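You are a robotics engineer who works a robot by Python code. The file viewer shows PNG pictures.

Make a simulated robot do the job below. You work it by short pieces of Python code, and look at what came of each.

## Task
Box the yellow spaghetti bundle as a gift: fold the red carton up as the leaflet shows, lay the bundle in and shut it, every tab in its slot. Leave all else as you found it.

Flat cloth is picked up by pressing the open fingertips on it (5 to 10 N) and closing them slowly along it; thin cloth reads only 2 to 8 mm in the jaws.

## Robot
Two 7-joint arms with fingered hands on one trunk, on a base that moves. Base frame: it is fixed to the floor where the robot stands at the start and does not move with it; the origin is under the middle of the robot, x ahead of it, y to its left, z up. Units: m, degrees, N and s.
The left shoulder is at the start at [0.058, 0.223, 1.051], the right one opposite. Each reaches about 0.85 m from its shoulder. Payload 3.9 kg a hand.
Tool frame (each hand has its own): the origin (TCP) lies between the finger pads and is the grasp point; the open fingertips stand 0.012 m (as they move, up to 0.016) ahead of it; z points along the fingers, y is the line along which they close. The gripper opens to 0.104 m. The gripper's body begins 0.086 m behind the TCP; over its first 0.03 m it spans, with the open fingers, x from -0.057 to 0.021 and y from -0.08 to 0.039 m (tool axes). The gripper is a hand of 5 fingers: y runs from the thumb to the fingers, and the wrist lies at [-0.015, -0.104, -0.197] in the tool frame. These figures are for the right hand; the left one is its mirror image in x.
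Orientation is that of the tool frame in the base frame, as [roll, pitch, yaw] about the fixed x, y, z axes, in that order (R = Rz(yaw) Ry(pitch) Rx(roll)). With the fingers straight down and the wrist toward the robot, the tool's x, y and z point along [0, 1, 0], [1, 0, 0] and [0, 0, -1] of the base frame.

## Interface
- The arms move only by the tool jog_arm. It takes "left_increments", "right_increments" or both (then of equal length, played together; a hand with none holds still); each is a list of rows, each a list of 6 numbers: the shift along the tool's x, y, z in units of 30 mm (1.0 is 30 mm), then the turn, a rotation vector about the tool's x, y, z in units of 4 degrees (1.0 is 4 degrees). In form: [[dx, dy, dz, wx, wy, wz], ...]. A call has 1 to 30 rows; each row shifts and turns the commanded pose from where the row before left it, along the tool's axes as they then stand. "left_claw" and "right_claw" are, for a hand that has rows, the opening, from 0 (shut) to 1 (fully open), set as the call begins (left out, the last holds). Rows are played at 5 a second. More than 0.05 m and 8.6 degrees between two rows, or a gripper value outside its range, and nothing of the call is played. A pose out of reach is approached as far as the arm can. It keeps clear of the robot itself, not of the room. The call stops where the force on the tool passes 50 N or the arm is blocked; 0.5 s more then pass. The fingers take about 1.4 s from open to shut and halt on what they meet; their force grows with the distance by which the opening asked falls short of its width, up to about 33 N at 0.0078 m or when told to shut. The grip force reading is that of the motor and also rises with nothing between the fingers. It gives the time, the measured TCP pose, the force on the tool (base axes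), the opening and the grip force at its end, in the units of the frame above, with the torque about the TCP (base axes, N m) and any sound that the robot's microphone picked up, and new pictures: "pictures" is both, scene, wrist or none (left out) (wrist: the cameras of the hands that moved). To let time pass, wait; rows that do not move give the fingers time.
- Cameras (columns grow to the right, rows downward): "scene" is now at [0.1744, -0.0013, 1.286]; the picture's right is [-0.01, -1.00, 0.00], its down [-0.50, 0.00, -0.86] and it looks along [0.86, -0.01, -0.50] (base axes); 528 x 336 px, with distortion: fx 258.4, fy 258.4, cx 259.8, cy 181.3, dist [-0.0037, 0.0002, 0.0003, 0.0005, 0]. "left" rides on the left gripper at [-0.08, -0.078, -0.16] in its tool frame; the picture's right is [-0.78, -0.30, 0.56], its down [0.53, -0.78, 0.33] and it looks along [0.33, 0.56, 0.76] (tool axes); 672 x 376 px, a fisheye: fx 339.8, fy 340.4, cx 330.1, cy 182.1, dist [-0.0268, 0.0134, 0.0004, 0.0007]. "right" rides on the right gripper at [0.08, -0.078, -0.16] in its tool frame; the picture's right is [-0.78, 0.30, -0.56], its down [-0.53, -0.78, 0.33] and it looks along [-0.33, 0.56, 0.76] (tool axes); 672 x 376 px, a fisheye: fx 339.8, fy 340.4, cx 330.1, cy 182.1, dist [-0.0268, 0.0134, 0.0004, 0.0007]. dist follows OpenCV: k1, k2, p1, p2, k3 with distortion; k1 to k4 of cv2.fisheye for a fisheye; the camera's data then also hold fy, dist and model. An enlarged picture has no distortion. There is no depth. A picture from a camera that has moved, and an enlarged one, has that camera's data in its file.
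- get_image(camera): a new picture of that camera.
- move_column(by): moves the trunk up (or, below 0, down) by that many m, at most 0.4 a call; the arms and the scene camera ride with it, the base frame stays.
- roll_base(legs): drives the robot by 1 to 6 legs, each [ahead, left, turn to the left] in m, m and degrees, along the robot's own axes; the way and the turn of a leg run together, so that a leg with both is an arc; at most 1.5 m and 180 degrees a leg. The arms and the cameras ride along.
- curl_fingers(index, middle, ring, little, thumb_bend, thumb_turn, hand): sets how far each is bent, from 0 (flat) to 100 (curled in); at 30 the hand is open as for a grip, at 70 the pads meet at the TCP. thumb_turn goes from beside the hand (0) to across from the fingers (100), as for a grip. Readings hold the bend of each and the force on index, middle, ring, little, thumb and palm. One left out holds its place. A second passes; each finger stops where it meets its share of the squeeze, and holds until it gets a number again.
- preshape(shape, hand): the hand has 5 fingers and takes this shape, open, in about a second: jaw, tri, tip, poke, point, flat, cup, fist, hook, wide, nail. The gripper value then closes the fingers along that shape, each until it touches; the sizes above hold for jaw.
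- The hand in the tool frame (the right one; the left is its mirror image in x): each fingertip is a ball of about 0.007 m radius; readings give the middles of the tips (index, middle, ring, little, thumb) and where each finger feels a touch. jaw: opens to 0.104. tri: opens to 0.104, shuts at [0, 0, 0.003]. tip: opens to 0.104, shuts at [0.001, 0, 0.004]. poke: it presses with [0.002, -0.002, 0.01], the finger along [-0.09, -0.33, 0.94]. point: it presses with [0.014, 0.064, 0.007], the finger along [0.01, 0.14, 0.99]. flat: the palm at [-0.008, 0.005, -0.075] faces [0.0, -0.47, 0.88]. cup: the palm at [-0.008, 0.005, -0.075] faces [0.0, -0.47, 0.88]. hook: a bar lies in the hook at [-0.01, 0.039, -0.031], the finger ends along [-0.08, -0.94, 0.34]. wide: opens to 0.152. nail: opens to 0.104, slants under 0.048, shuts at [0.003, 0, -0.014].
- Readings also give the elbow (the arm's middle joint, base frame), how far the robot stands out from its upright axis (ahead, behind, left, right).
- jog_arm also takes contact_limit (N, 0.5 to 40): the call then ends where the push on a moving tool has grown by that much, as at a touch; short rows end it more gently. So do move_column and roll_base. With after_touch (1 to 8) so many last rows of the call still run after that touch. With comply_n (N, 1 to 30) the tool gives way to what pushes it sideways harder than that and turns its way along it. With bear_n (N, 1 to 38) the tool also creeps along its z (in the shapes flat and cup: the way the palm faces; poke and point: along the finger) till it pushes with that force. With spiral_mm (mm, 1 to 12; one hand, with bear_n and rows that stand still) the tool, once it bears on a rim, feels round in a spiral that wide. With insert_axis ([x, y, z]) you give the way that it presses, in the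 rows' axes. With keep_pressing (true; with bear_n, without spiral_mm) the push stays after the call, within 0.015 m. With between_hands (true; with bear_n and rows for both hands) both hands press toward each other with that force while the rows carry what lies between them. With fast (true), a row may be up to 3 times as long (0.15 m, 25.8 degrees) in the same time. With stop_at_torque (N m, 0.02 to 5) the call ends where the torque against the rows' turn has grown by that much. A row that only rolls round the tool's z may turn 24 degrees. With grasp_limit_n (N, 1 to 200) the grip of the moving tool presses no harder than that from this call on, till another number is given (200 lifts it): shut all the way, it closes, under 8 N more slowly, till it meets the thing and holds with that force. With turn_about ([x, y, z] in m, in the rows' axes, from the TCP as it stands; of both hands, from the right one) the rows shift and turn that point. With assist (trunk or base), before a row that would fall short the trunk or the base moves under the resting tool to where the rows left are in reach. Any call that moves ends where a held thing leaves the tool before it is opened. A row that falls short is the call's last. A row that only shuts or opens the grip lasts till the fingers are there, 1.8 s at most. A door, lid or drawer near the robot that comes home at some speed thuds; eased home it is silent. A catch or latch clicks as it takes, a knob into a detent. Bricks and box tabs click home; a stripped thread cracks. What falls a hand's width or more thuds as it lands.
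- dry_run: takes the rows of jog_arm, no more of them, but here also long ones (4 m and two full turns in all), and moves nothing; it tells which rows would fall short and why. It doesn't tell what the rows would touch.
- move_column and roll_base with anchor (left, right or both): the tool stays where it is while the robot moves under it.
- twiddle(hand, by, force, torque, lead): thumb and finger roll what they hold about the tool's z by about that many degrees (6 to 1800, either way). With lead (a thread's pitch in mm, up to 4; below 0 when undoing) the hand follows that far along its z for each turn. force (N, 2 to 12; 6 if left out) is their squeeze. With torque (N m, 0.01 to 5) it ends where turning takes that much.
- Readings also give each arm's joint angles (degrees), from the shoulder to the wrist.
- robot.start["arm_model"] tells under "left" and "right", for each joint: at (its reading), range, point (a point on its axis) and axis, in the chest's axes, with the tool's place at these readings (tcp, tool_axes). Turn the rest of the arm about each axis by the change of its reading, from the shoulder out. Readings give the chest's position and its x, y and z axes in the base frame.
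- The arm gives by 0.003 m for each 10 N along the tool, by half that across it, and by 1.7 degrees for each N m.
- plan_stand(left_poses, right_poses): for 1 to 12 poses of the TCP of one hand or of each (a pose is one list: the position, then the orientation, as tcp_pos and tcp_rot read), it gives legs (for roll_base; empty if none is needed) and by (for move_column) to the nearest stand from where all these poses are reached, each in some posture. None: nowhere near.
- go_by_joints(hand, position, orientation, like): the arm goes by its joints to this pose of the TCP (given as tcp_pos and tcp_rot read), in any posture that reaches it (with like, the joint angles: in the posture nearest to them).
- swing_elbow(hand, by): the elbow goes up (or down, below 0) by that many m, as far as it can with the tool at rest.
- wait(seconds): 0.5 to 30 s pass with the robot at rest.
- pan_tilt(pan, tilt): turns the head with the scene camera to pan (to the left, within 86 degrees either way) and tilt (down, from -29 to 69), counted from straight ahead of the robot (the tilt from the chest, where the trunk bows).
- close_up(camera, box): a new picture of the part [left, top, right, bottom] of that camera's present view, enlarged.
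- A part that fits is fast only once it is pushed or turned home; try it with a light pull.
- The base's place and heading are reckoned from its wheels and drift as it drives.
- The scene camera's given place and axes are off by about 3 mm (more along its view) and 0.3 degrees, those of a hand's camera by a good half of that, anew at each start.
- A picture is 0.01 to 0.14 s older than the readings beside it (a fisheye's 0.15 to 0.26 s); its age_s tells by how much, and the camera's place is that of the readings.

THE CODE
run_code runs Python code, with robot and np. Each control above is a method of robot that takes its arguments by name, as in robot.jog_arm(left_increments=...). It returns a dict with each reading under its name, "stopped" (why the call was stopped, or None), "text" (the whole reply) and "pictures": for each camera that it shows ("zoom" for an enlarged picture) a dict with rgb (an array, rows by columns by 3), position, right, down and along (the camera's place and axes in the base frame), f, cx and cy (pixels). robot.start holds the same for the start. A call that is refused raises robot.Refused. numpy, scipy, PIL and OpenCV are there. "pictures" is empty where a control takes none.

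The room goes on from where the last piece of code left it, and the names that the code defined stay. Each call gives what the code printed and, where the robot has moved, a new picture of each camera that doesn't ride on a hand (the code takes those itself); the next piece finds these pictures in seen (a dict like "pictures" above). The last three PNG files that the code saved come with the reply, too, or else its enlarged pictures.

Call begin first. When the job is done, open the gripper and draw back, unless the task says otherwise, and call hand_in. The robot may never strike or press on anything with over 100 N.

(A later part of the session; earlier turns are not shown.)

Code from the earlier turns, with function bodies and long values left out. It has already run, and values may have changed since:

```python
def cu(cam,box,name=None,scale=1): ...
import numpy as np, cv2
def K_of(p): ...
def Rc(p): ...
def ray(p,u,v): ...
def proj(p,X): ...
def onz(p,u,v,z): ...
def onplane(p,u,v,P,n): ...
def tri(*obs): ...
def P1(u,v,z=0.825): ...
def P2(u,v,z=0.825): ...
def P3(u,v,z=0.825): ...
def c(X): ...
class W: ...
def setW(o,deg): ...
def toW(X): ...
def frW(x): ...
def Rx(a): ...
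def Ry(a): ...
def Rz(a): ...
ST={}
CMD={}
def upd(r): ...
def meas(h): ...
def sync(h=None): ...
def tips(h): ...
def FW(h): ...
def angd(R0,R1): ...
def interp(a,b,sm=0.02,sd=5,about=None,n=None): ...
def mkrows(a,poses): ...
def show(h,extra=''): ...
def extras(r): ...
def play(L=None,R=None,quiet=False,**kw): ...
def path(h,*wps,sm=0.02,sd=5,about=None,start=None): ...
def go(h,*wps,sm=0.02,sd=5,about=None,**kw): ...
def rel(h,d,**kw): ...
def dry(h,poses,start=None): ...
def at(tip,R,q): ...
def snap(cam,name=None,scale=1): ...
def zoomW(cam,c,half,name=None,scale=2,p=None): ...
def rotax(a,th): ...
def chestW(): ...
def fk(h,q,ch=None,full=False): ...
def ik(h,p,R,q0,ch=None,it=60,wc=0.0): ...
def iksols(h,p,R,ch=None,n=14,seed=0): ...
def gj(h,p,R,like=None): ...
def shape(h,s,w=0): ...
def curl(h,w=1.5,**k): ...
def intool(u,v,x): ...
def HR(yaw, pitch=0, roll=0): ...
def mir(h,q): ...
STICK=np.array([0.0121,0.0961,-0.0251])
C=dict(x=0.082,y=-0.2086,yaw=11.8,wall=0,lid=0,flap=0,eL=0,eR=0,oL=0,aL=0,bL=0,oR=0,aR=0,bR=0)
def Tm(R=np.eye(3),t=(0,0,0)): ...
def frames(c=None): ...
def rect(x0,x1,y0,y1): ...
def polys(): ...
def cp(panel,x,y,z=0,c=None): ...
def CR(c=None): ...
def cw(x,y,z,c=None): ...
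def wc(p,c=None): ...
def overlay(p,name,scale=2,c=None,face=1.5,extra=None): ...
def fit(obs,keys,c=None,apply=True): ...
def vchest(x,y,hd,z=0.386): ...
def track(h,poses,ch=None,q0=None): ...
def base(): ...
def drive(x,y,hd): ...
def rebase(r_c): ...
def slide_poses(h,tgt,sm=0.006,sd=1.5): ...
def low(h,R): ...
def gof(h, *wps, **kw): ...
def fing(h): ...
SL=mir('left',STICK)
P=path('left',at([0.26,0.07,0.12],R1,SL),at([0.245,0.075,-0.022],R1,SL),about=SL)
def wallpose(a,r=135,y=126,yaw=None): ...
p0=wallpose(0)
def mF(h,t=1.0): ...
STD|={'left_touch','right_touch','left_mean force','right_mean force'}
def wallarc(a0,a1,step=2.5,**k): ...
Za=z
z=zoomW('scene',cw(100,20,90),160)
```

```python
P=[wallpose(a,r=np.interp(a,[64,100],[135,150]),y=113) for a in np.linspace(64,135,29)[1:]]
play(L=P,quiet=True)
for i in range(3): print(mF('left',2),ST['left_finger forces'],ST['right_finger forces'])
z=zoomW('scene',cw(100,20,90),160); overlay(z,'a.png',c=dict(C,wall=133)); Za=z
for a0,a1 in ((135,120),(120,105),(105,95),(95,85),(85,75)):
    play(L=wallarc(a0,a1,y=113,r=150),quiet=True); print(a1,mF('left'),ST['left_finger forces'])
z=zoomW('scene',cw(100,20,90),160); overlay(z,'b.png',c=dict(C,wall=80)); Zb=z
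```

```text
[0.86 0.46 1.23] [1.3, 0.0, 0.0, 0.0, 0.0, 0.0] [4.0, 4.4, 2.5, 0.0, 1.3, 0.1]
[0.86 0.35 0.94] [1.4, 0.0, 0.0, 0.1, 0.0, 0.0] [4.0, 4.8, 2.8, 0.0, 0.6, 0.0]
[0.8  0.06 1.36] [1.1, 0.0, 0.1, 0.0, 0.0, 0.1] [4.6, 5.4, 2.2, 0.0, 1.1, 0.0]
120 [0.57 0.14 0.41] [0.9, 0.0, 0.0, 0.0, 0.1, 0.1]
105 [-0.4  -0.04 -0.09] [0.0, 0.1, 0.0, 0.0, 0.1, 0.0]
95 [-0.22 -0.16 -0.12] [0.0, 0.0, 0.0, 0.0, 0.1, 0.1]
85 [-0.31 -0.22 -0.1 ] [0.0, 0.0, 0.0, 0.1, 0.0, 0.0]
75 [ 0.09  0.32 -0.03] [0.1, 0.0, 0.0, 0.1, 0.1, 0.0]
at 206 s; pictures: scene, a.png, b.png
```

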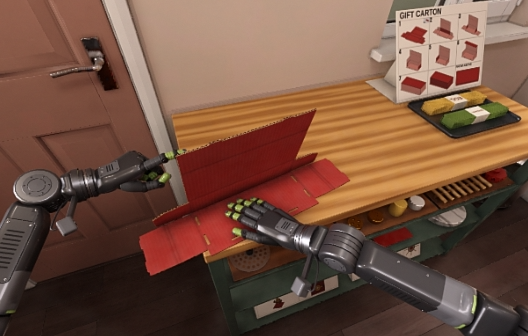

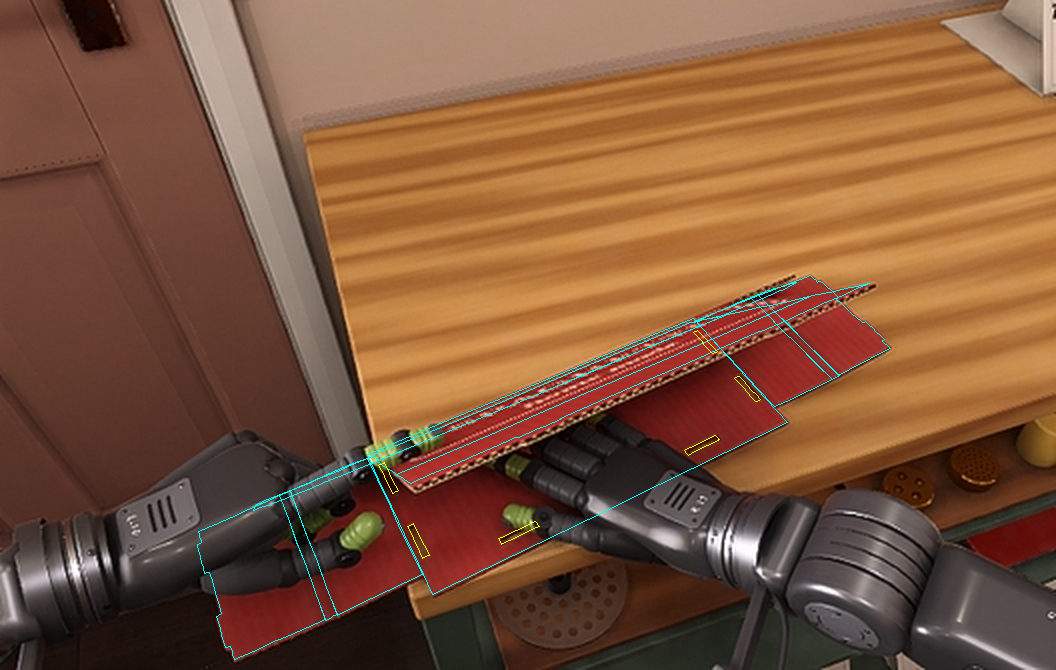

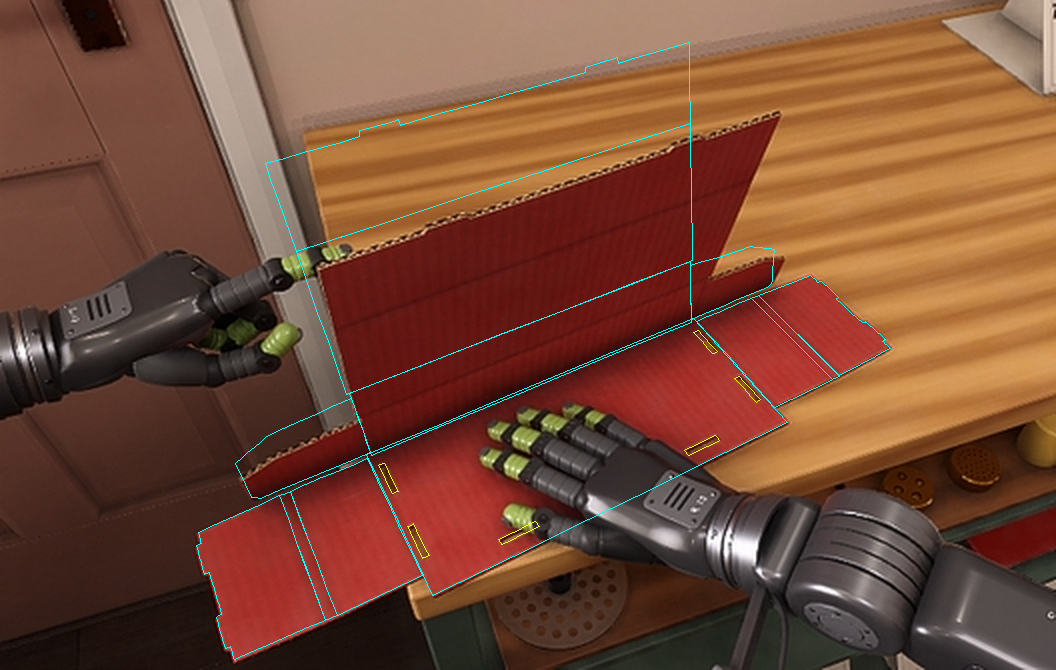

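```python
C['wall']=104
fit([(Zb,2,'flap',(57.5,142.7,1.5),(320,266)),(Zb,2,'flap',(57.5,-142.7,1.5),(780,114)),(Zb,2,'flap',(0,142.7,1.5),(334,329)),(Zb,2,'flap',(0,-142.7,1.5),(748,182)),(Zb,2,'wall',(56,-140.5,1.5),(712,280)),(Zb,2,'wall',(56,140.5,1.5),(358,425))],['wall','lid'])
upd(robot.wait(seconds=20))
z=zoomW('scene',cw(100,20,90),160); overlay(z,'b.png'); Zb=z
```

```text
{'wall': 103.7, 'lid': 0.1} res [-2.2  2.1 -3.7  1.4  0.3  0.4  2.5 -2.4 -5.5  4.2  4.9 -2.6]
at 226 s; pictures: scene, b.png
```

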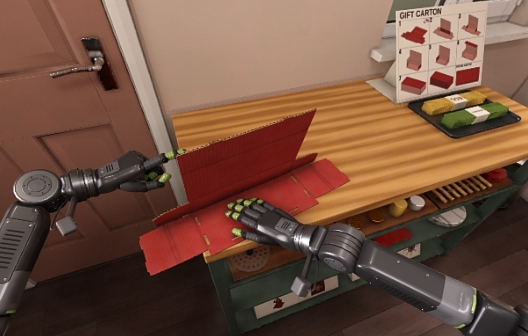

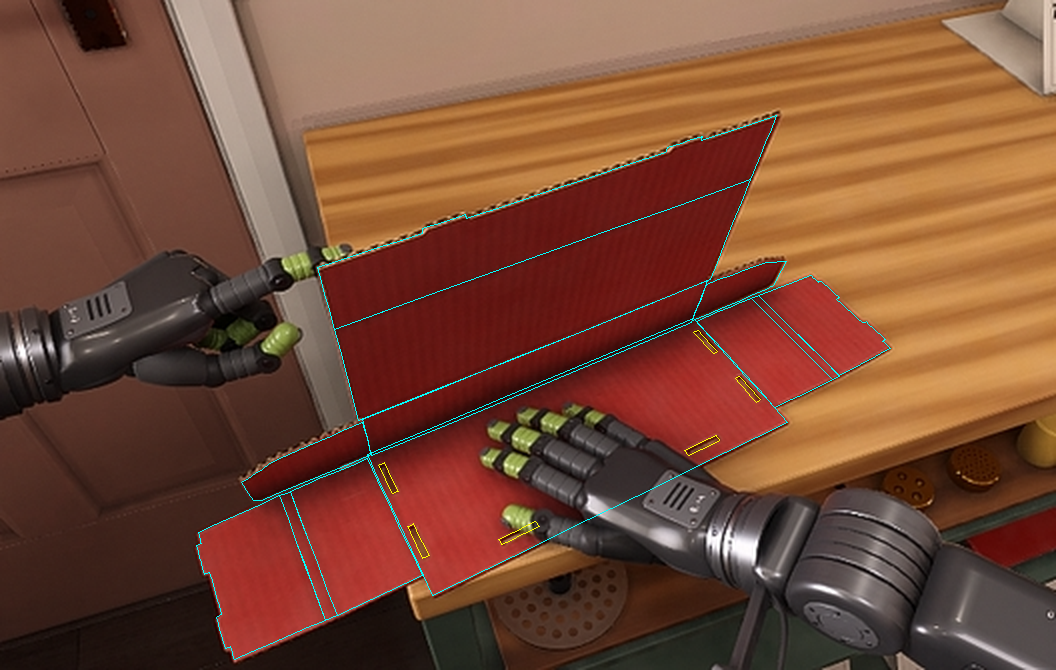

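```python
def wallfront(a,r=150,y=120):
    return at(cp('wall',r,y,9.5,dict(C,wall=a)),HR(-90+C['yaw'],42),SL)
go('left',wallpose(75,r=150,y=168),wallfront(110,y=168),wallfront(110),sm=0.012,quiet=True)
def wpush(a):
    play(L=[wallfront(x) for x in np.linspace(107,a,max(2,int((107-a)/2.5)))],quiet=True); print(a,mF('left'),ST['left_finger forces'])
    play(L=[wallfront(x) for x in np.linspace(a,107,max(2,int((107-a)/2.5)))],quiet=True)
wpush(76)
z=zoomW('scene',cw(100,20,90),160); overlay(z,'b.png',c=dict(C,wall=90)); Zb=z
```

```text
76 [-0.63 -0.17 -0.03] [0.3, 0.1, 0.1, 0.0, 0.0, 0.1]
at 238 s; pictures: scene, b.png
```

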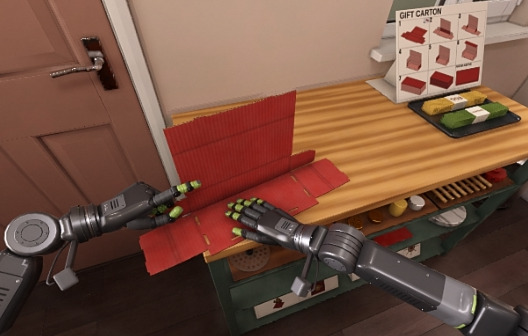

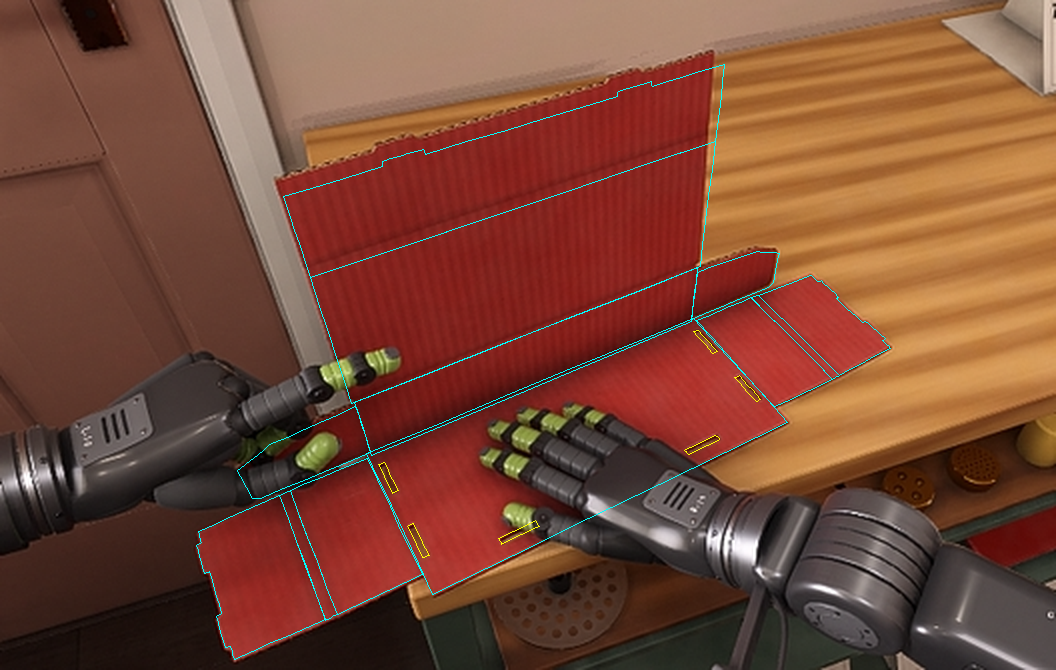

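```python
C['wall']=86.3
def earpose(h,a,r=58,zz=28,off=9.5,pitch=-13,yaw=None):
    s='L' if h=='left' else 'R'; g=1 if h=='left' else -1
    return at(cp('e'+s,zz,r,-off,dict(C,**{'e'+s:a})),HR((-90*g if yaw is None else yaw)+C['yaw'],pitch),mir(h,STICK))
Re=earpose('left',0)[1]
P=path('left',wallfront(107,y=200),at(cw(120,215,125),Re,SL),at(cw(150,200,90),Re,SL),earpose('left',-10),about=SL)
arc=[earpose('left',a) for a in np.arange(-6,119,4)]
print(dry('left',P+arc))
play(L=P)
z=zoomW('scene',cw(90,140,30),100); overlay(z,'a.png'); Za=z
```

```text
every row is in reach
left fingertips at the last pose, as now bent (base frame): [[1.008, 0.989, 0.852], [1.048, 1.075, 0.907], [1.064, 1.074, 0.913], [1.076, 1.07, 0.917], [1.016, 1.052, 0.869]]
L p=[131.  165.6  25.5] err=[1.7 0.4 0.2]/0.4 F=[ 0.8 -0.   0.2] ff=[0.1, 0.0, 0.0, 0.1, 0.1, 0.1] gap=49.9 q=[42, 58, -29, 104, 80, -86, -31]
at 243 s; pictures: scene, a.png
```

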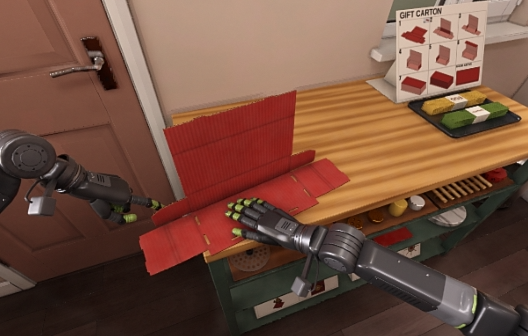

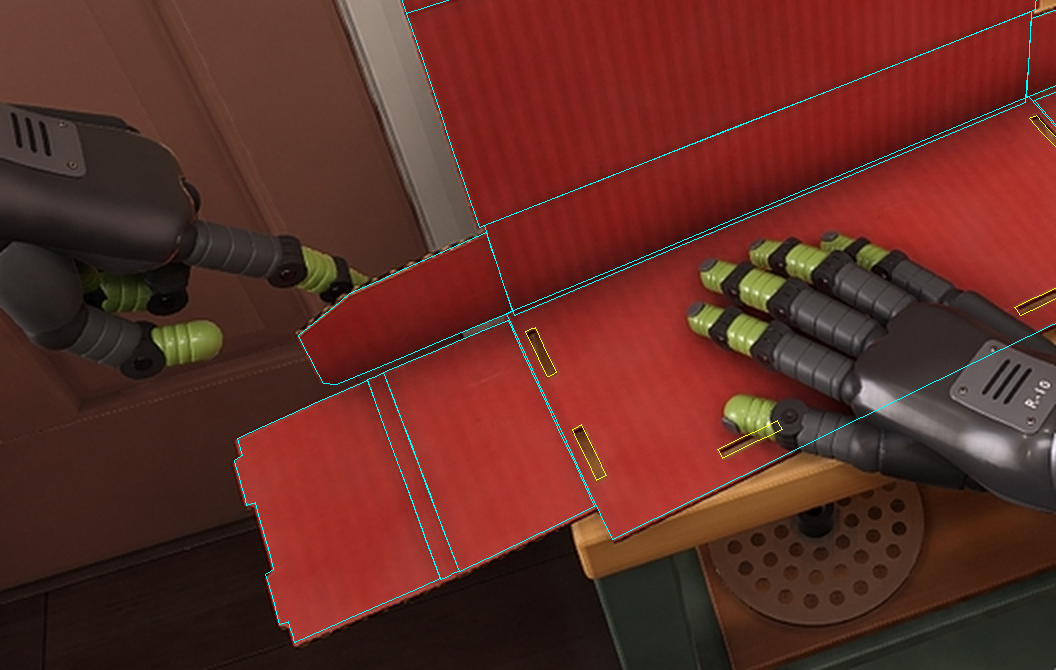

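```python
play(L=arc[:17],contact_limit=6); print(mF('left'),ST['left_finger forces'])
z=zoomW('scene',cw(90,140,30),100); overlay(z,'a.png',c=dict(C,eL=58))
play(L=arc[17:],contact_limit=6); print(mF('left',2),ST['left_finger forces'])
z=zoomW('scene',cw(90,140,30),100); overlay(z,'b.png',c=dict(C,eL=118))
play(L=[earpose('left',a) for a in np.arange(114,55,-4)])
z=zoomW('scene',cw(90,140,30),100); overlay(z,'c.png',c=dict(C,eL=85)); Za=z
```

```text
L p=[ 70.6 139.2  28.9] err=[ 1.2  0.6 -0.6]/0.2 F=[0.5 1.5 0.5] ff=[0.7, 0.0, 0.0, 0.0, 0.1, 0.0] gap=47.0 q=[38, 60, -29, 118, 78, -85, -19] 
[ 0.27  0.7  -0.19] [0.5, 0.0, 0.0, 0.0, 0.0, 0.0]
L p=[67.5 79.9 30.1] err=[ 0.2  0.1 -0.1]/0.3 F=[-0.8  0.9  0. ] ff=[0.5, 0.1, 0.1, 0.0, 0.0, 0.1] gap=57.2 q=[45, 49, -35, 116, 72, -90, -13] 
[-0.37  0.38 -0.06] [0.3, 0.1, 0.0, 0.0, 0.1, 0.1]
L p=[ 70.6 139.   28.7] err=[ 1.2  0.4 -0.8]/0.4 F=[-0.7  0.4  0.4] ff=[0.0, 0.1, 0.0, 0.0, 0.1, 0.0] gap=50.2 q=[38, 60, -29, 118, 78, -85, -19]
at 258 s; pictures: scene, a.png, b.png, c.png
```

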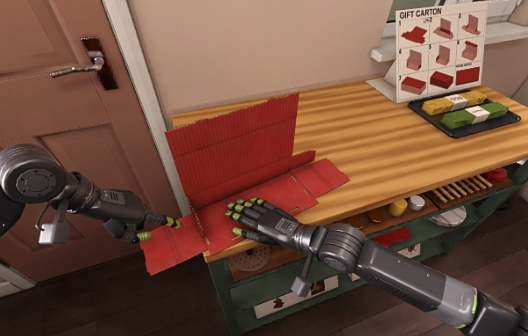

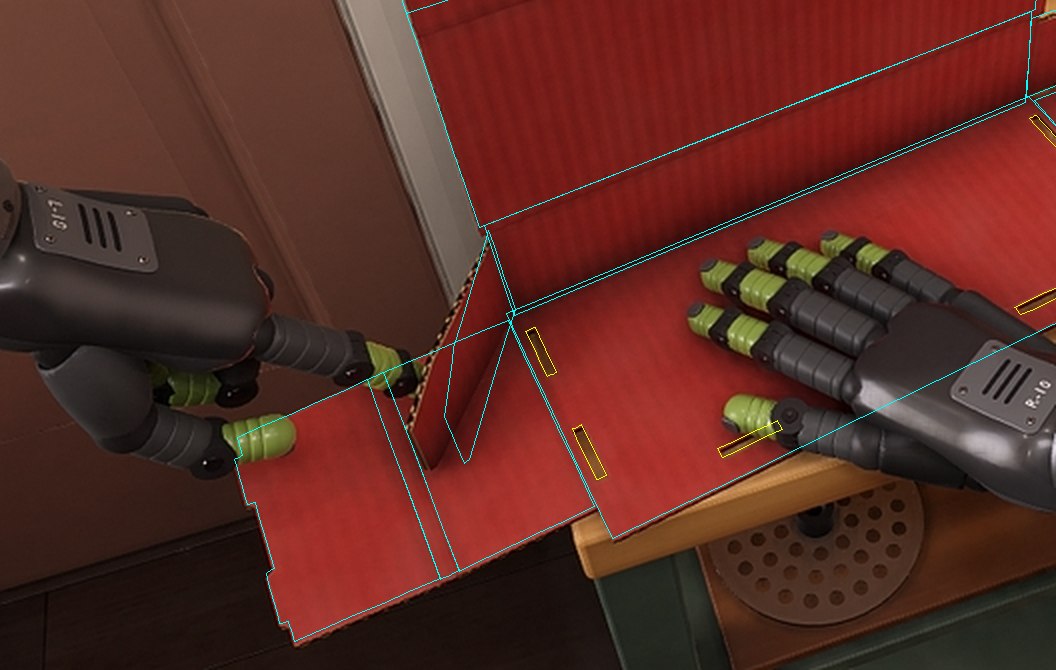

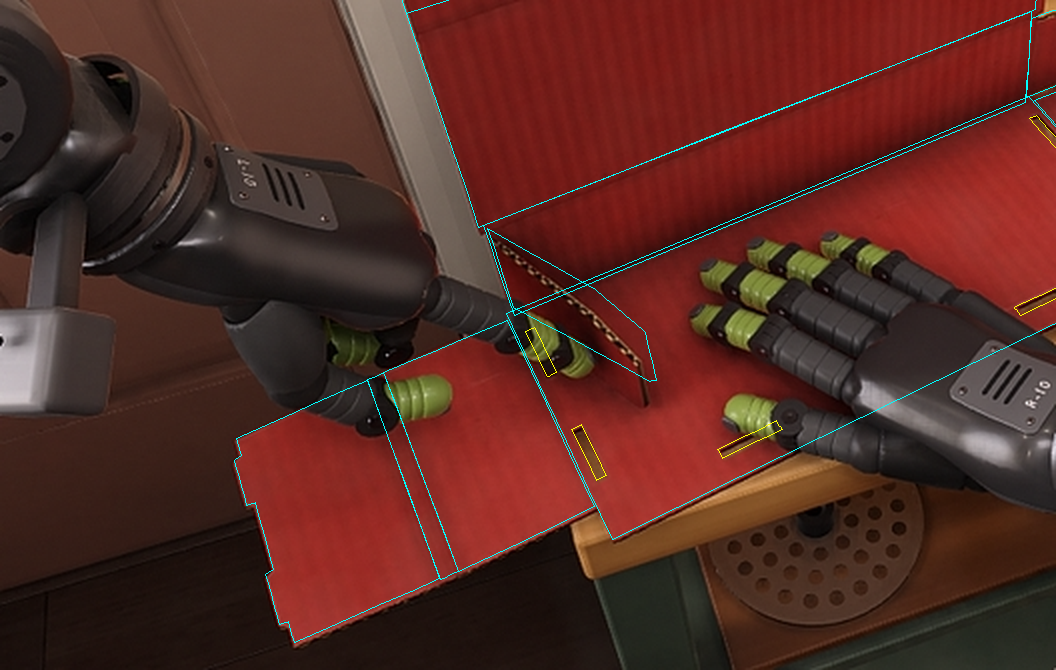

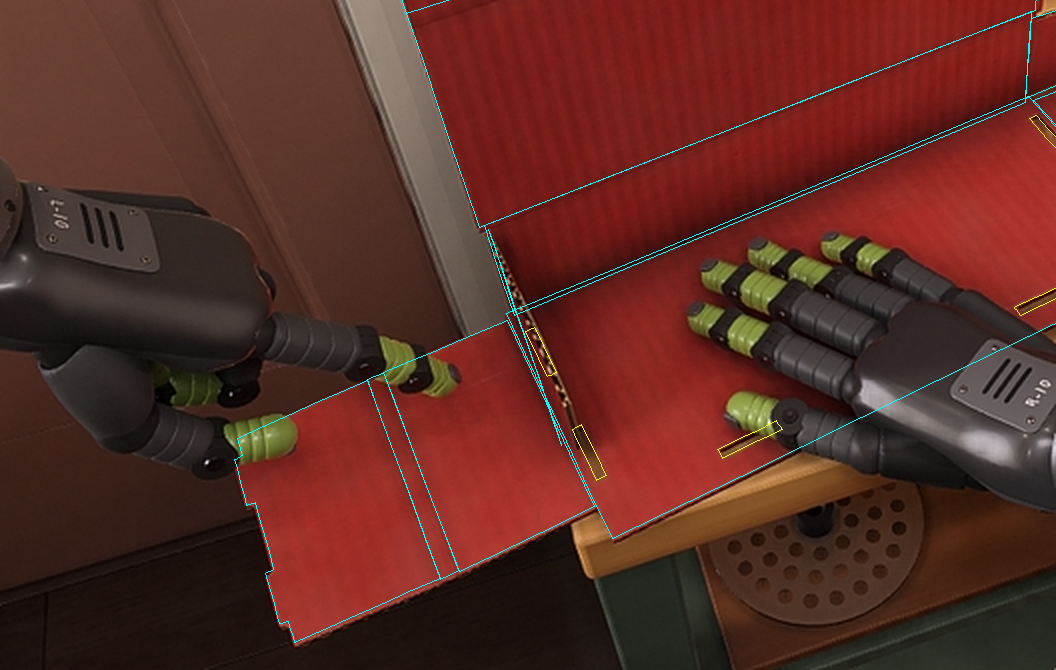

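```python
C['eL']=89
go('left',at(cw(60,230,130),Re,SL),at(cw(40,330,150),Re,SL),quiet=True)
mid=dict(x=0.040,y=-0.175,yaw=-5)
tgt=dict(x=0.040,y=-0.185,yaw=-20)
P=slide_poses('right',mid,sm=0.004,sd=0.8); print(dry('right',P))
r=play(R=P); C.update(mid); fing('right')
z=zoomW('scene',cw(80,0,60),160); overlay(z,'a.png'); Za=z
```

```text
every row is in reach
right fingertips at the last pose, as now bent (base frame): [[1.02, 0.881, 0.815], [1.031, 0.859, 0.814], [1.022, 0.836, 0.815], [0.996, 0.815, 0.818], [0.975, 0.913, 0.819]]
R p=[  53.3 -150.3  -57.3] err=[-0.5  3.   8.9]/2.8 F=[-4.4  4.  12.3] ff=[4.1, 5.5, 1.4, 0.0, 1.7, 0.1] gap=0.0 q=[30, 31, -52, 109, 20, -38, 21] 
right [0.0, 0.0, 0.0, 0.0, 70.0, 0.0] [4.1, 5.5, 1.4, 0.0, 1.7, 0.1] [[73.2, 70.5, 9.4], [92.9, 56.6, 6.8], [93.4, 31.9, 7.2], [81.7, 0.8, 9.8], [20.1, 76.0, 10.0]] [-4.4  4.  12.3]
at 265 s; pictures: scene, a.png
```

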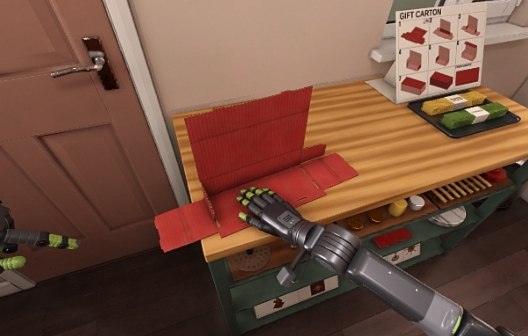

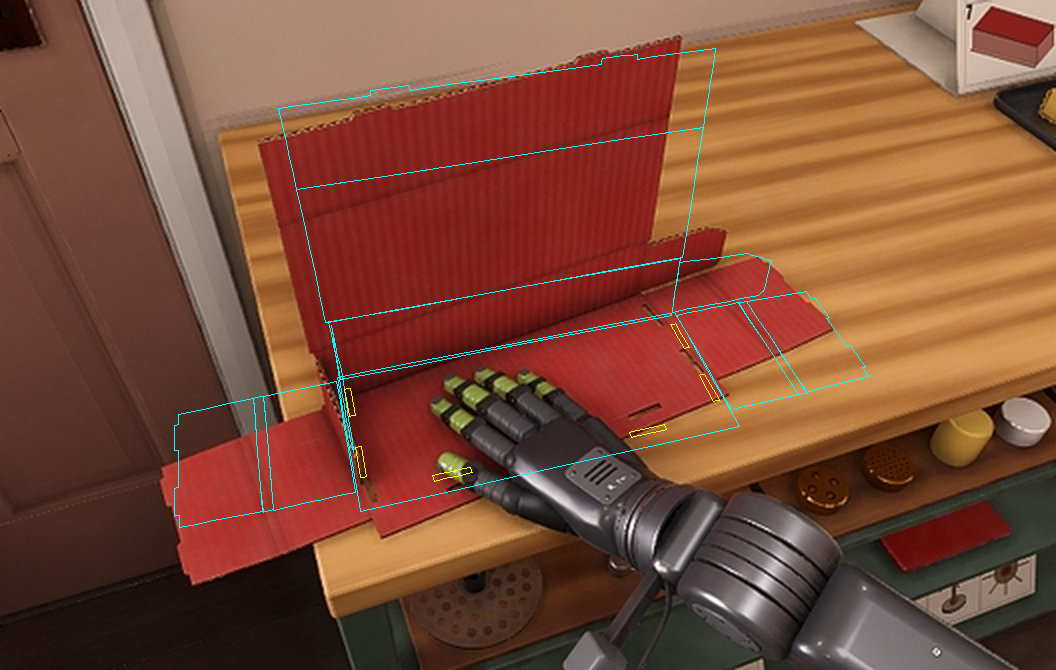

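```python
fit([(Za,2,'base',(0,143.2,1.5),(381,536)),(Za,2,'bL',(19.7,56,1.5),(192,582)),(Za,2,'base',(0,-143.2,1.5),(730,395)),(Za,2,'bR',(19.7,56,1.5),(833,328)),(Za,2,'flap',(57.5,142.7,1.5),(259,145)),(Za,2,'flap',(57.5,-142.7,1.5),(682,38))],['x','y','yaw','wall'])
def lift(h,dz=0.03):
    rel(h,[0,0,dz],sm=0.008,quiet=True); sync(h)
lift('right',0.035)
shape('left','flat',1)
MID=np.array([-0.011,0.1062,-0.0194])
def padpose(h,x,y,z,yaw,pitch=14): return at(cw(x,y,z),HR(C['yaw']+yaw,pitch),mir(h,MID))
PR=path('right',padpose('right',75,-85,35,35),padpose('right',75,-85,19,35),about=MID)
PL=path('left',padpose('left',-20,200,150,-30),padpose('left',50,70,120,-10),padpose('left',75,75,19,-10),about=mir('left',MID))
print(dry('right',PR)); print(dry('left',PL))
play(R=PR); play(L=PL)
```

```text
{'x': 0.044, 'y': -0.1832, 'yaw': 5.8, 'wall': 89.5} res [-0.5 -0.8  1.6  0.6 -1.6 -0.7  0.8  1.6  1.1 -0.4 -1.7  2. ]
every row is in reach
right fingertips at the last pose, as now bent (base frame): [[0.952, 0.761, 0.838], [0.971, 0.744, 0.838], [0.97, 0.722, 0.841], [0.954, 0.692, 0.848], [0.902, 0.775, 0.853]]
left hand would fall short: row 4, 5, 6, 7, 8, 9, 10, 11, 12, 13, 14, 15, 16, 17, 18, 19, 20, 21, 22 (row 4: joint 4 at its end (1 is at the shoulder); short by 0.003 m and 1.0 degrees; another posture of the arm reaches the last pose; with assist the robot looks for a place from which the rows are in reach)
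left fingertips at the last pose, as now bent (base frame): [[0.994, 0.883, 0.84], [1.014, 0.898, 0.838], [1.016, 0.922, 0.841], [1.004, 0.953, 0.847], [0.942, 0.877, 0.853]]
R p=[  46.4 -316.8  -26. ] err=[ 1.  -0.7 -0.5]/0.5 F=[-0.1  0.5  0.7] ff=[0.0, 0.0, 0.1, 0.0, 0.0, 0.0] gap=0.0 q=[54, 50, -59, 92, 94, -44, -38] 
L p=[-31.3 219.5 134.5] err=[-43.5 324.3 160. ]/62.5 F=[-0.8  0.7  0.2] ff=[0.0, 0.0, 0.0, 0.0, 0.0, 0.0] gap=0.1 q=[39, 123, -38, 144, 114, -38, -18] left hand out of reach, approached as far as the arm can: row 4 (row 4: joint 4 at its end (1 is at the shoulder); short by 0.003 m and 1.0 degrees)
at 274 s; pictures: scene
```

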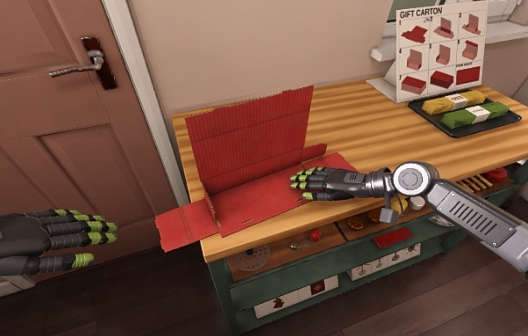

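```python
def play(L=None,R=None,quiet=False,check=True,**kw):
    P={h:list(v) for h,v in (('left',L),('right',R)) if v is not None}
    n=max(len(v) for v in P.values())
    if check:
        for h in P:
            t=dry(h,P[h])
            if 'fall short' in t: raise RuntimeError(t.split('\n')[0])
    for h in P: P[h]=P[h]+[P[h][-1]]*(n-len(P[h]))
    i=0; r=None
    while i<n:
        a=dict(kw)
        for h in P: a[h+'_increments']=mkrows(CMD[h],P[h][i:i+30])
        r=upd(robot.jog_arm(**a)); ex=extras(r)
        for h in P: CMD[h]=(np.array(P[h][min(i+30,n)-1][0],float),P[h][min(i+30,n)-1][1])
        if 'out of reach' in ex:
            for h in P: sync(h)
            raise RuntimeError(ex)
        if r['stopped']:
            for h in P: sync(h)
            break
        if ex and i+30<n: print(ex)
        i+=30
    if not quiet or ex:
        for h in P: show(h,ex[:110] if r['stopped'] and 'changed by as much' in ex and 'sound' not in ex else ex)
    return r
sync('left')
PL=path('left',padpose('left',60,150,140,-60,0),padpose('left',70,70,110,-35),padpose('left',75,65,19,-25),about=mir('left',MID))
play(L=PL)
z=zoomW('scene',cw(80,0,60),160); overlay(z,'a.png'); Za=z; fing('left'); fing('right')
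```

```text
L p=[ 16.1 -86.9 -25.3] err=[0.5 2.1 0.2]/0.5 F=[-0.4  0.4 -0.3] ff=[0.0, 0.0, 0.0, 0.0, 0.0, 0.0] gap=0.1 q=[37, 22, -65, 125, -9, -98, 66] 
left [0.0, 0.0, 0.0, 0.0, 71.0, 0.0] [0.0, 0.0, 0.0, 0.0, 0.0, 0.0] [[55.6, 50.6, 20.4], [75.2, 65.8, 18.3], [76.6, 90.3, 21.8], [63.4, 120.6, 27.9], [4.1, 44.1, 32.7]] [-0.4  0.4 -0.3]
right [0.0, 0.0, 0.0, 0.0, 71.0, 0.0] [0.0, 0.0, 0.0, 0.0, 0.0, 0.0] [[55.5, -73.2, 21.4], [76.3, -86.2, 16.1], [81.6, -108.7, 19.2], [74.2, -141.5, 25.0], [1.8, -76.9, 32.4]] [0.4 1.  0. ]
at 280 s; pictures: scene, a.png
```

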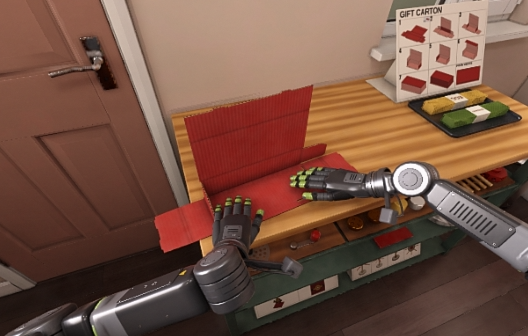

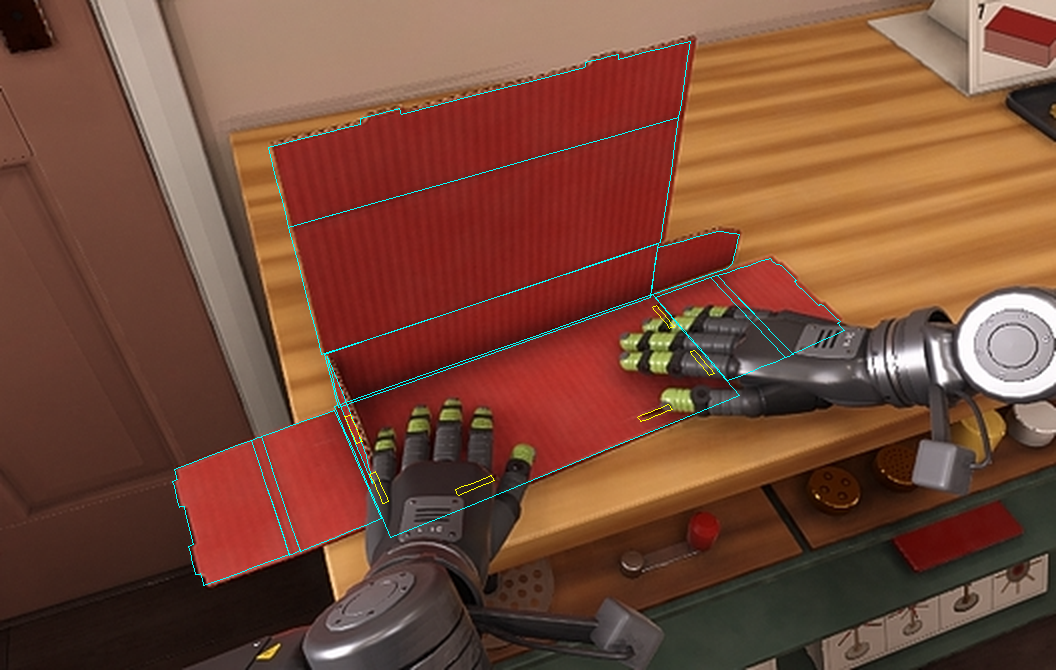

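```python
def touch(h,d=(0,0,-0.02),lim=2,more=0.004):
    d=np.array(d,float); r=rel(h,d,sm=0.002,contact_limit=lim,quiet=True)
    if not r['stopped']: print('no touch')
    if more: rel(h,d/np.linalg.norm(d)*more,sm=0.002,quiet=True)
    fing(h)
touch('left',more=0.005); touch('right',more=0.005)
def slide2(tgt,n=26):
    out={}
    for h in ('left','right'):
        p,R=CMD[h]; loc=wc(p); out[h]=[]
        for s in np.linspace(0,1,n+1)[1:]:
            c2=dict(C,**{k:C[k]+(v-C[k])*s for k,v in tgt.items()}); out[h].append((cw(*loc,c2),Rz(c2['yaw']-C['yaw'])@R))
    r=play(L=out['left'],R=out['right']); C.update(tgt); return r
slide2(dict(x=0.040,y=-0.185,yaw=-20))
z=zoomW('scene',cw(80,0,60),160); overlay(z,'a.png'); Za=z; fing('left'); fing('right')
```

```text
L p=[ 16.6 -88.3 -37.4] err=[0. 0. 0.]/0.0 F=[-1.  -0.6  1.9] ff=[0.0, 1.6, 0.0, 0.0, 0.0, 0.1] gap=0.1 q=[36, 23, -67, 123, -11, -96, 68] stopped in row 8 (left hand): the force on the tool changed by as much as was asked; the commanded pose now li
left [0.0, 0.0, 0.0, 0.0, 71.0, 0.0] [1.2, 2.6, 1.1, 0.1, 0.1, 0.0] [[55.8, 49.8, 8.1], [75.2, 65.5, 7.7], [75.2, 90.1, 8.4], [62.5, 120.2, 13.3], [3.0, 43.8, 18.3]] [-1.6  0.   5.6]
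R p=[  46.5 -317.3  -37.3] err=[0. 0. 0.]/0.0 F=[ 0.2 -0.8 -0.3] ff=[0.0, 0.5, 0.0, 0.1, 0.0, 0.1] gap=0.0 q=[52, 49, -58, 91, 94, -43, -40] stopped in row 8 (right hand): the force on the tool changed by as much as was asked; the commanded pose now l
right [0.0, 0.0, 0.0, 0.0, 71.0, 0.0] [0.0, 2.8, 0.0, 0.0, 0.1, 0.0] [[53.0, -72.8, 9.8], [74.9, -86.0, 9.1], [78.7, -108.4, 9.9], [71.4, -141.2, 13.6], [-0.9, -76.4, 20.1]] [-0.9 -0.8  2.4]
L p=[ 55.7 -88.2 -36.9] err=[-1.  -0.6  5.5]/1.0 F=[ 0.5  0.6 -0.3] ff=[0.0, 0.5, 0.0, 0.0, 0.1, 0.0] gap=0.1 q=[42, 37, -65, 121, 11, -64, 52] 
R p=[ -16.  -306.4  -38.6] err=[0.  0.5 3.7]/0.7 F=[2.2 1.1 3.2] ff=[0.0, 4.7, 0.0, 0.1, 0.1, 0.0] gap=0.0 q=[35, 58, -51, 118, 40, -39, 23] 
left [0.0, 0.0, 0.0, 0.0, 71.0, 0.0] [0.0, 0.5, 0.0, 0.0, 0.1, 0.0] [[55.4, 49.5, 12.5], [73.4, 64.7, 9.5], [75.4, 89.2, 12.0], [61.6, 119.0, 18.2], [2.4, 42.4, 22.2]] [ 0.5  0.6 -0.3]
right [0.0, 0.0, 0.0, 0.0, 71.0, 0.0] [0.0, 4.7, 0.0, 0.1, 0.1, 0.0] [[54.5, -73.3, 12.0], [74.4, -86.0, 6.7], [78.7, -110.1, 10.1], [72.8, -141.7, 15.6], [0.5, -76.8, 22.0]] [2.2 1.1 3.2]
at 292 s; pictures: scene, a.png
```

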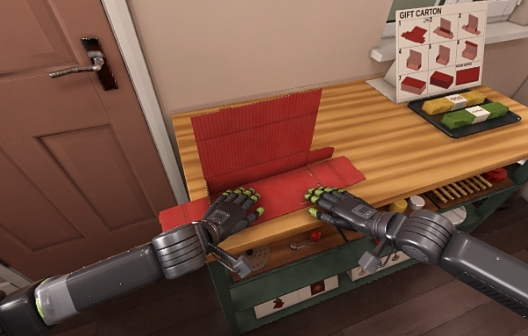

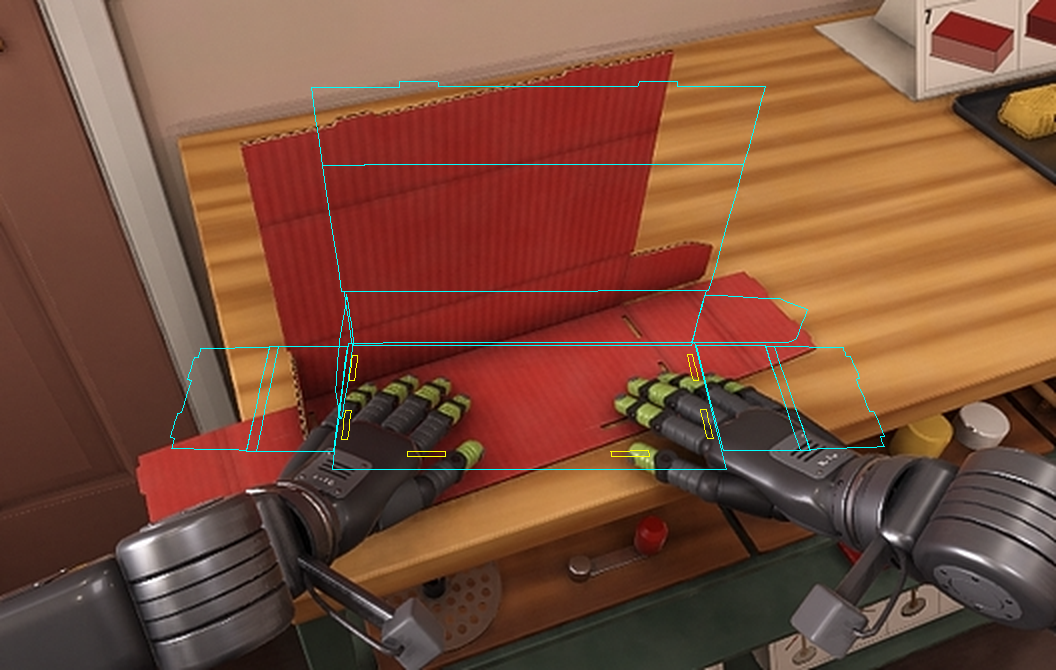

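```python
C['yaw']=0
fit([(Za,2,'bL',(121.2,56,1.5),(143,450)),(Za,2,'bR',(121.2,56,1.5),(745,272)),(Za,2,'bR',(19.7,56,1.5),(815,346)),(Za,2,'base',(99.8,-136.8,1.5),(632,325)),(Za,2,'flap',(57.5,142.7,1.5),(242,146)),(Za,2,'flap',(57.5,-142.7,1.5),(673,53))],['x','y','yaw','wall'])
fing('left'); fing('right')
play(L=path('left',(CMD['left'][0]+[0,0,0.02],None)),R=path('right',(CMD['right'][0]+[0,0,0.02],None)),quiet=True); sync()
go('left',padpose('left',70,50,22,-25),about=mir('left',MID),sm=0.01)
go('right',padpose('right',75,-90,22,30),about=MID,sm=0.01)
z=zoomW('scene',cw(80,0,60),160); overlay(z,'a.png'); Za=z
```

```text
{'x': 0.0427, 'y': -0.1907, 'yaw': 2.0, 'wall': 91.1} res [-1.5  0.4 -0.9 -0.7  0.7  1.1 -0.4 -0.3  2.  -0.8 -0.5  0.7]
left [0.0, 0.0, 0.0, 0.0, 71.0, 0.0] [0.0, 0.5, 0.0, 0.0, 0.1, 0.0] [[67.3, 30.9, 12.5], [89.7, 38.2, 9.5], [100.8, 60.2, 12.0], [99.2, 93.0, 18.2], [15.6, 44.2, 22.2]] [ 0.5  0.6 -0.3]
right [0.0, 0.0, 0.0, 0.0, 71.0, 0.0] [0.0, 4.7, 0.0, 0.1, 0.1, 0.0] [[20.5, -82.6, 12.0], [34.2, -101.9, 6.7], [29.2, -125.9, 10.1], [11.8, -152.9, 15.6], [-30.9, -65.7, 22.0]] [2.2 1.1 3.2]
L p=[  16.  -111.4  -22.8] err=[-0.1 -1.5 -0.3]/0.4 F=[ 0.3  0.1 -0.2] ff=[0.1, 0.0, 0.0, 0.0, 0.1, 0.0] gap=0.1 q=[40, 21, -67, 122, -7, -95, 66] 
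R p=[  31.6 -320.   -23.2] err=[-0.   0.8 -0.7]/0.3 F=[ 0.1  0.9 -0.3] ff=[0.1, 0.0, 0.1, 0.1, 0.1, 0.1] gap=0.0 q=[51, 54, -59, 100, 81, -38, -21]
at 297 s; pictures: scene, a.png
```

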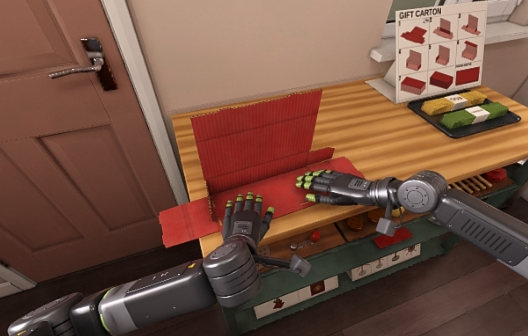

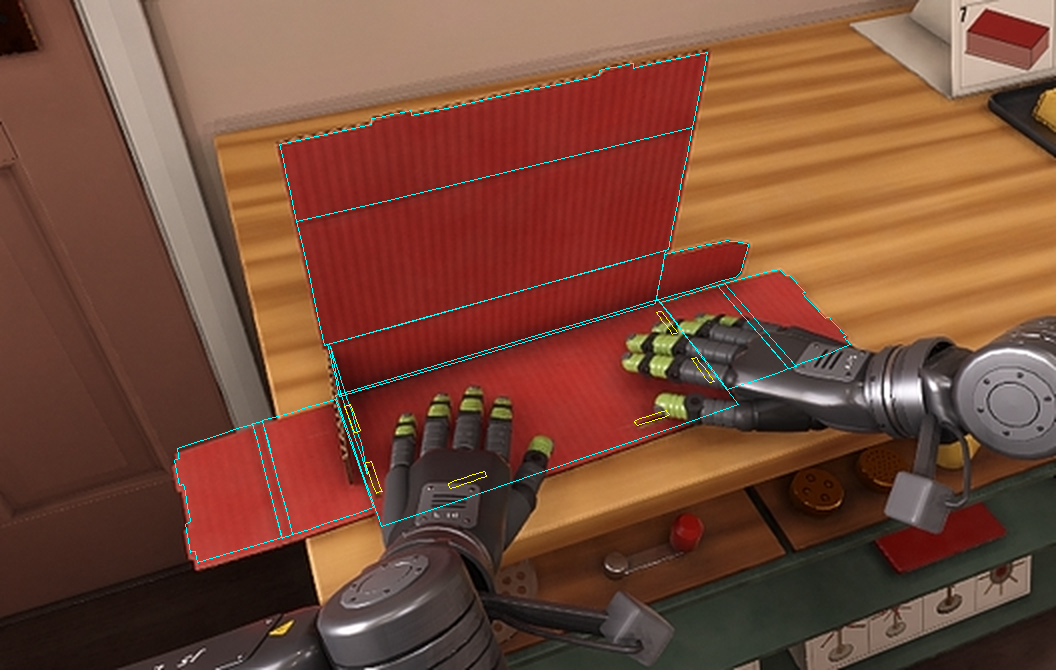

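```python
C['eL']=82; C['wall']=90.3
play(L=path('left',padpose('left',70,50,3,-25),sm=0.003),R=path('right',padpose('right',75,-90,3,30),sm=0.003))
fing('left'); fing('right')
```

```text
L p=[  15.4 -110.5  -39.6] err=[-0.7 -0.5  1.9]/1.0 F=[-0.7 -0.5  2. ] ff=[0.5, 1.5, 0.5, 0.0, 0.0, 0.0] gap=0.1 q=[38, 21, -68, 120, -9, -92, 67] 
R p=[  30.4 -320.5  -39.3] err=[-1.2  0.3  2.2]/0.9 F=[0.5 0.5 2.8] ff=[0.1, 2.2, 1.1, 0.0, 0.1, 0.0] gap=0.0 q=[49, 54, -60, 99, 81, -36, -23] 
left [0.0, 0.0, 0.0, 0.0, 71.0, 0.0] [0.5, 1.5, 0.5, 0.0, 0.0, 0.0] [[49.9, 34.6, 9.1], [70.0, 49.3, 8.9], [69.8, 74.3, 8.3], [56.1, 104.1, 14.6], [-3.0, 27.4, 19.4]] [-0.7 -0.5  2. ]
right [0.0, 0.0, 0.0, 0.0, 71.0, 0.0] [0.1, 2.2, 1.1, 0.0, 0.1, 0.0] [[53.5, -74.4, 10.5], [73.6, -89.1, 9.9], [76.0, -113.8, 10.0], [66.1, -144.0, 15.1], [-0.6, -73.4, 20.6]] [0.5 0.5 2.8]
at 299 s; pictures: scene
```

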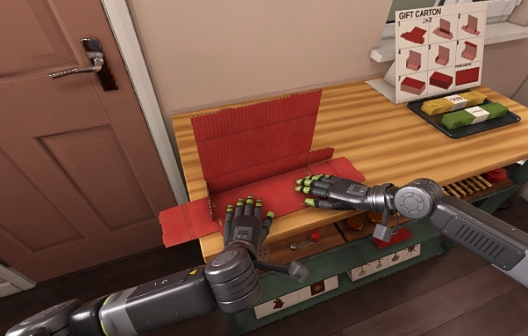

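```python
play(L=path('left',(CMD['left'][0]+[0,0,-0.004],None),sm=0.002),R=path('right',(CMD['right'][0]+[0,0,-0.004],None),sm=0.002))
slide2(dict(x=-0.035,y=-0.195,yaw=-2))
z=zoomW('scene',cw(80,0,60),175); overlay(z,'a.png'); Za=z; fing('left'); fing('right')
```

```text
L p=[  16.1 -109.1  -41.2] err=[-0.   0.8  4.3]/1.3 F=[-0.2 -1.7  5.7] ff=[1.0, 3.6, 0.9, 0.1, 0.1, 0.1] gap=0.1 q=[38, 22, -69, 120, -10, -91, 68] 
R p=[  31.9 -320.8  -41.2] err=[ 0.3 -0.   4.3]/1.4 F=[-0.8 -0.6  5.6] ff=[0.3, 3.9, 1.6, 0.0, 0.0, 0.0] gap=0.0 q=[49, 54, -60, 99, 82, -35, -23] 
L p=[ -54.5 -111.7  -40.7] err=[1.4 0.9 4.8]/1.8 F=[2.5 0.4 7.8] ff=[0.5, 7.3, 0.1, 0.0, 0.0, 0.0] gap=95.9 q=[34, 19, -76, 127, -17, -97, 68] 
R p=[ -53.2 -324.2  -39.4] err=[ 2.  -0.2  6.1]/1.7 F=[2.2 0.2 8.3] ff=[0.0, 7.8, 0.4, 0.0, 0.1, 0.0] gap=95.8 q=[40, 69, -60, 115, 70, -26, -8] 
left [0.0, 0.0, 0.0, 0.0, 71.0, 0.0] [0.5, 7.3, 0.1, 0.0, 0.0, 0.0] [[50.1, 35.9, 8.2], [69.9, 52.3, 7.7], [70.9, 75.4, 9.1], [57.5, 105.8, 14.4], [-1.8, 29.3, 19.0]] [2.5 0.4 7.8]
right [0.0, 0.0, 0.0, 0.0, 71.0, 0.0] [0.0, 7.8, 0.4, 0.0, 0.1, 0.0] [[55.6, -75.2, 14.5], [76.0, -89.5, 8.3], [79.0, -113.6, 10.9], [68.6, -144.3, 16.0], [1.6, -73.9, 20.9]] [2.2 0.2 8.3]
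at 306 s; pictures: scene, a.png
```

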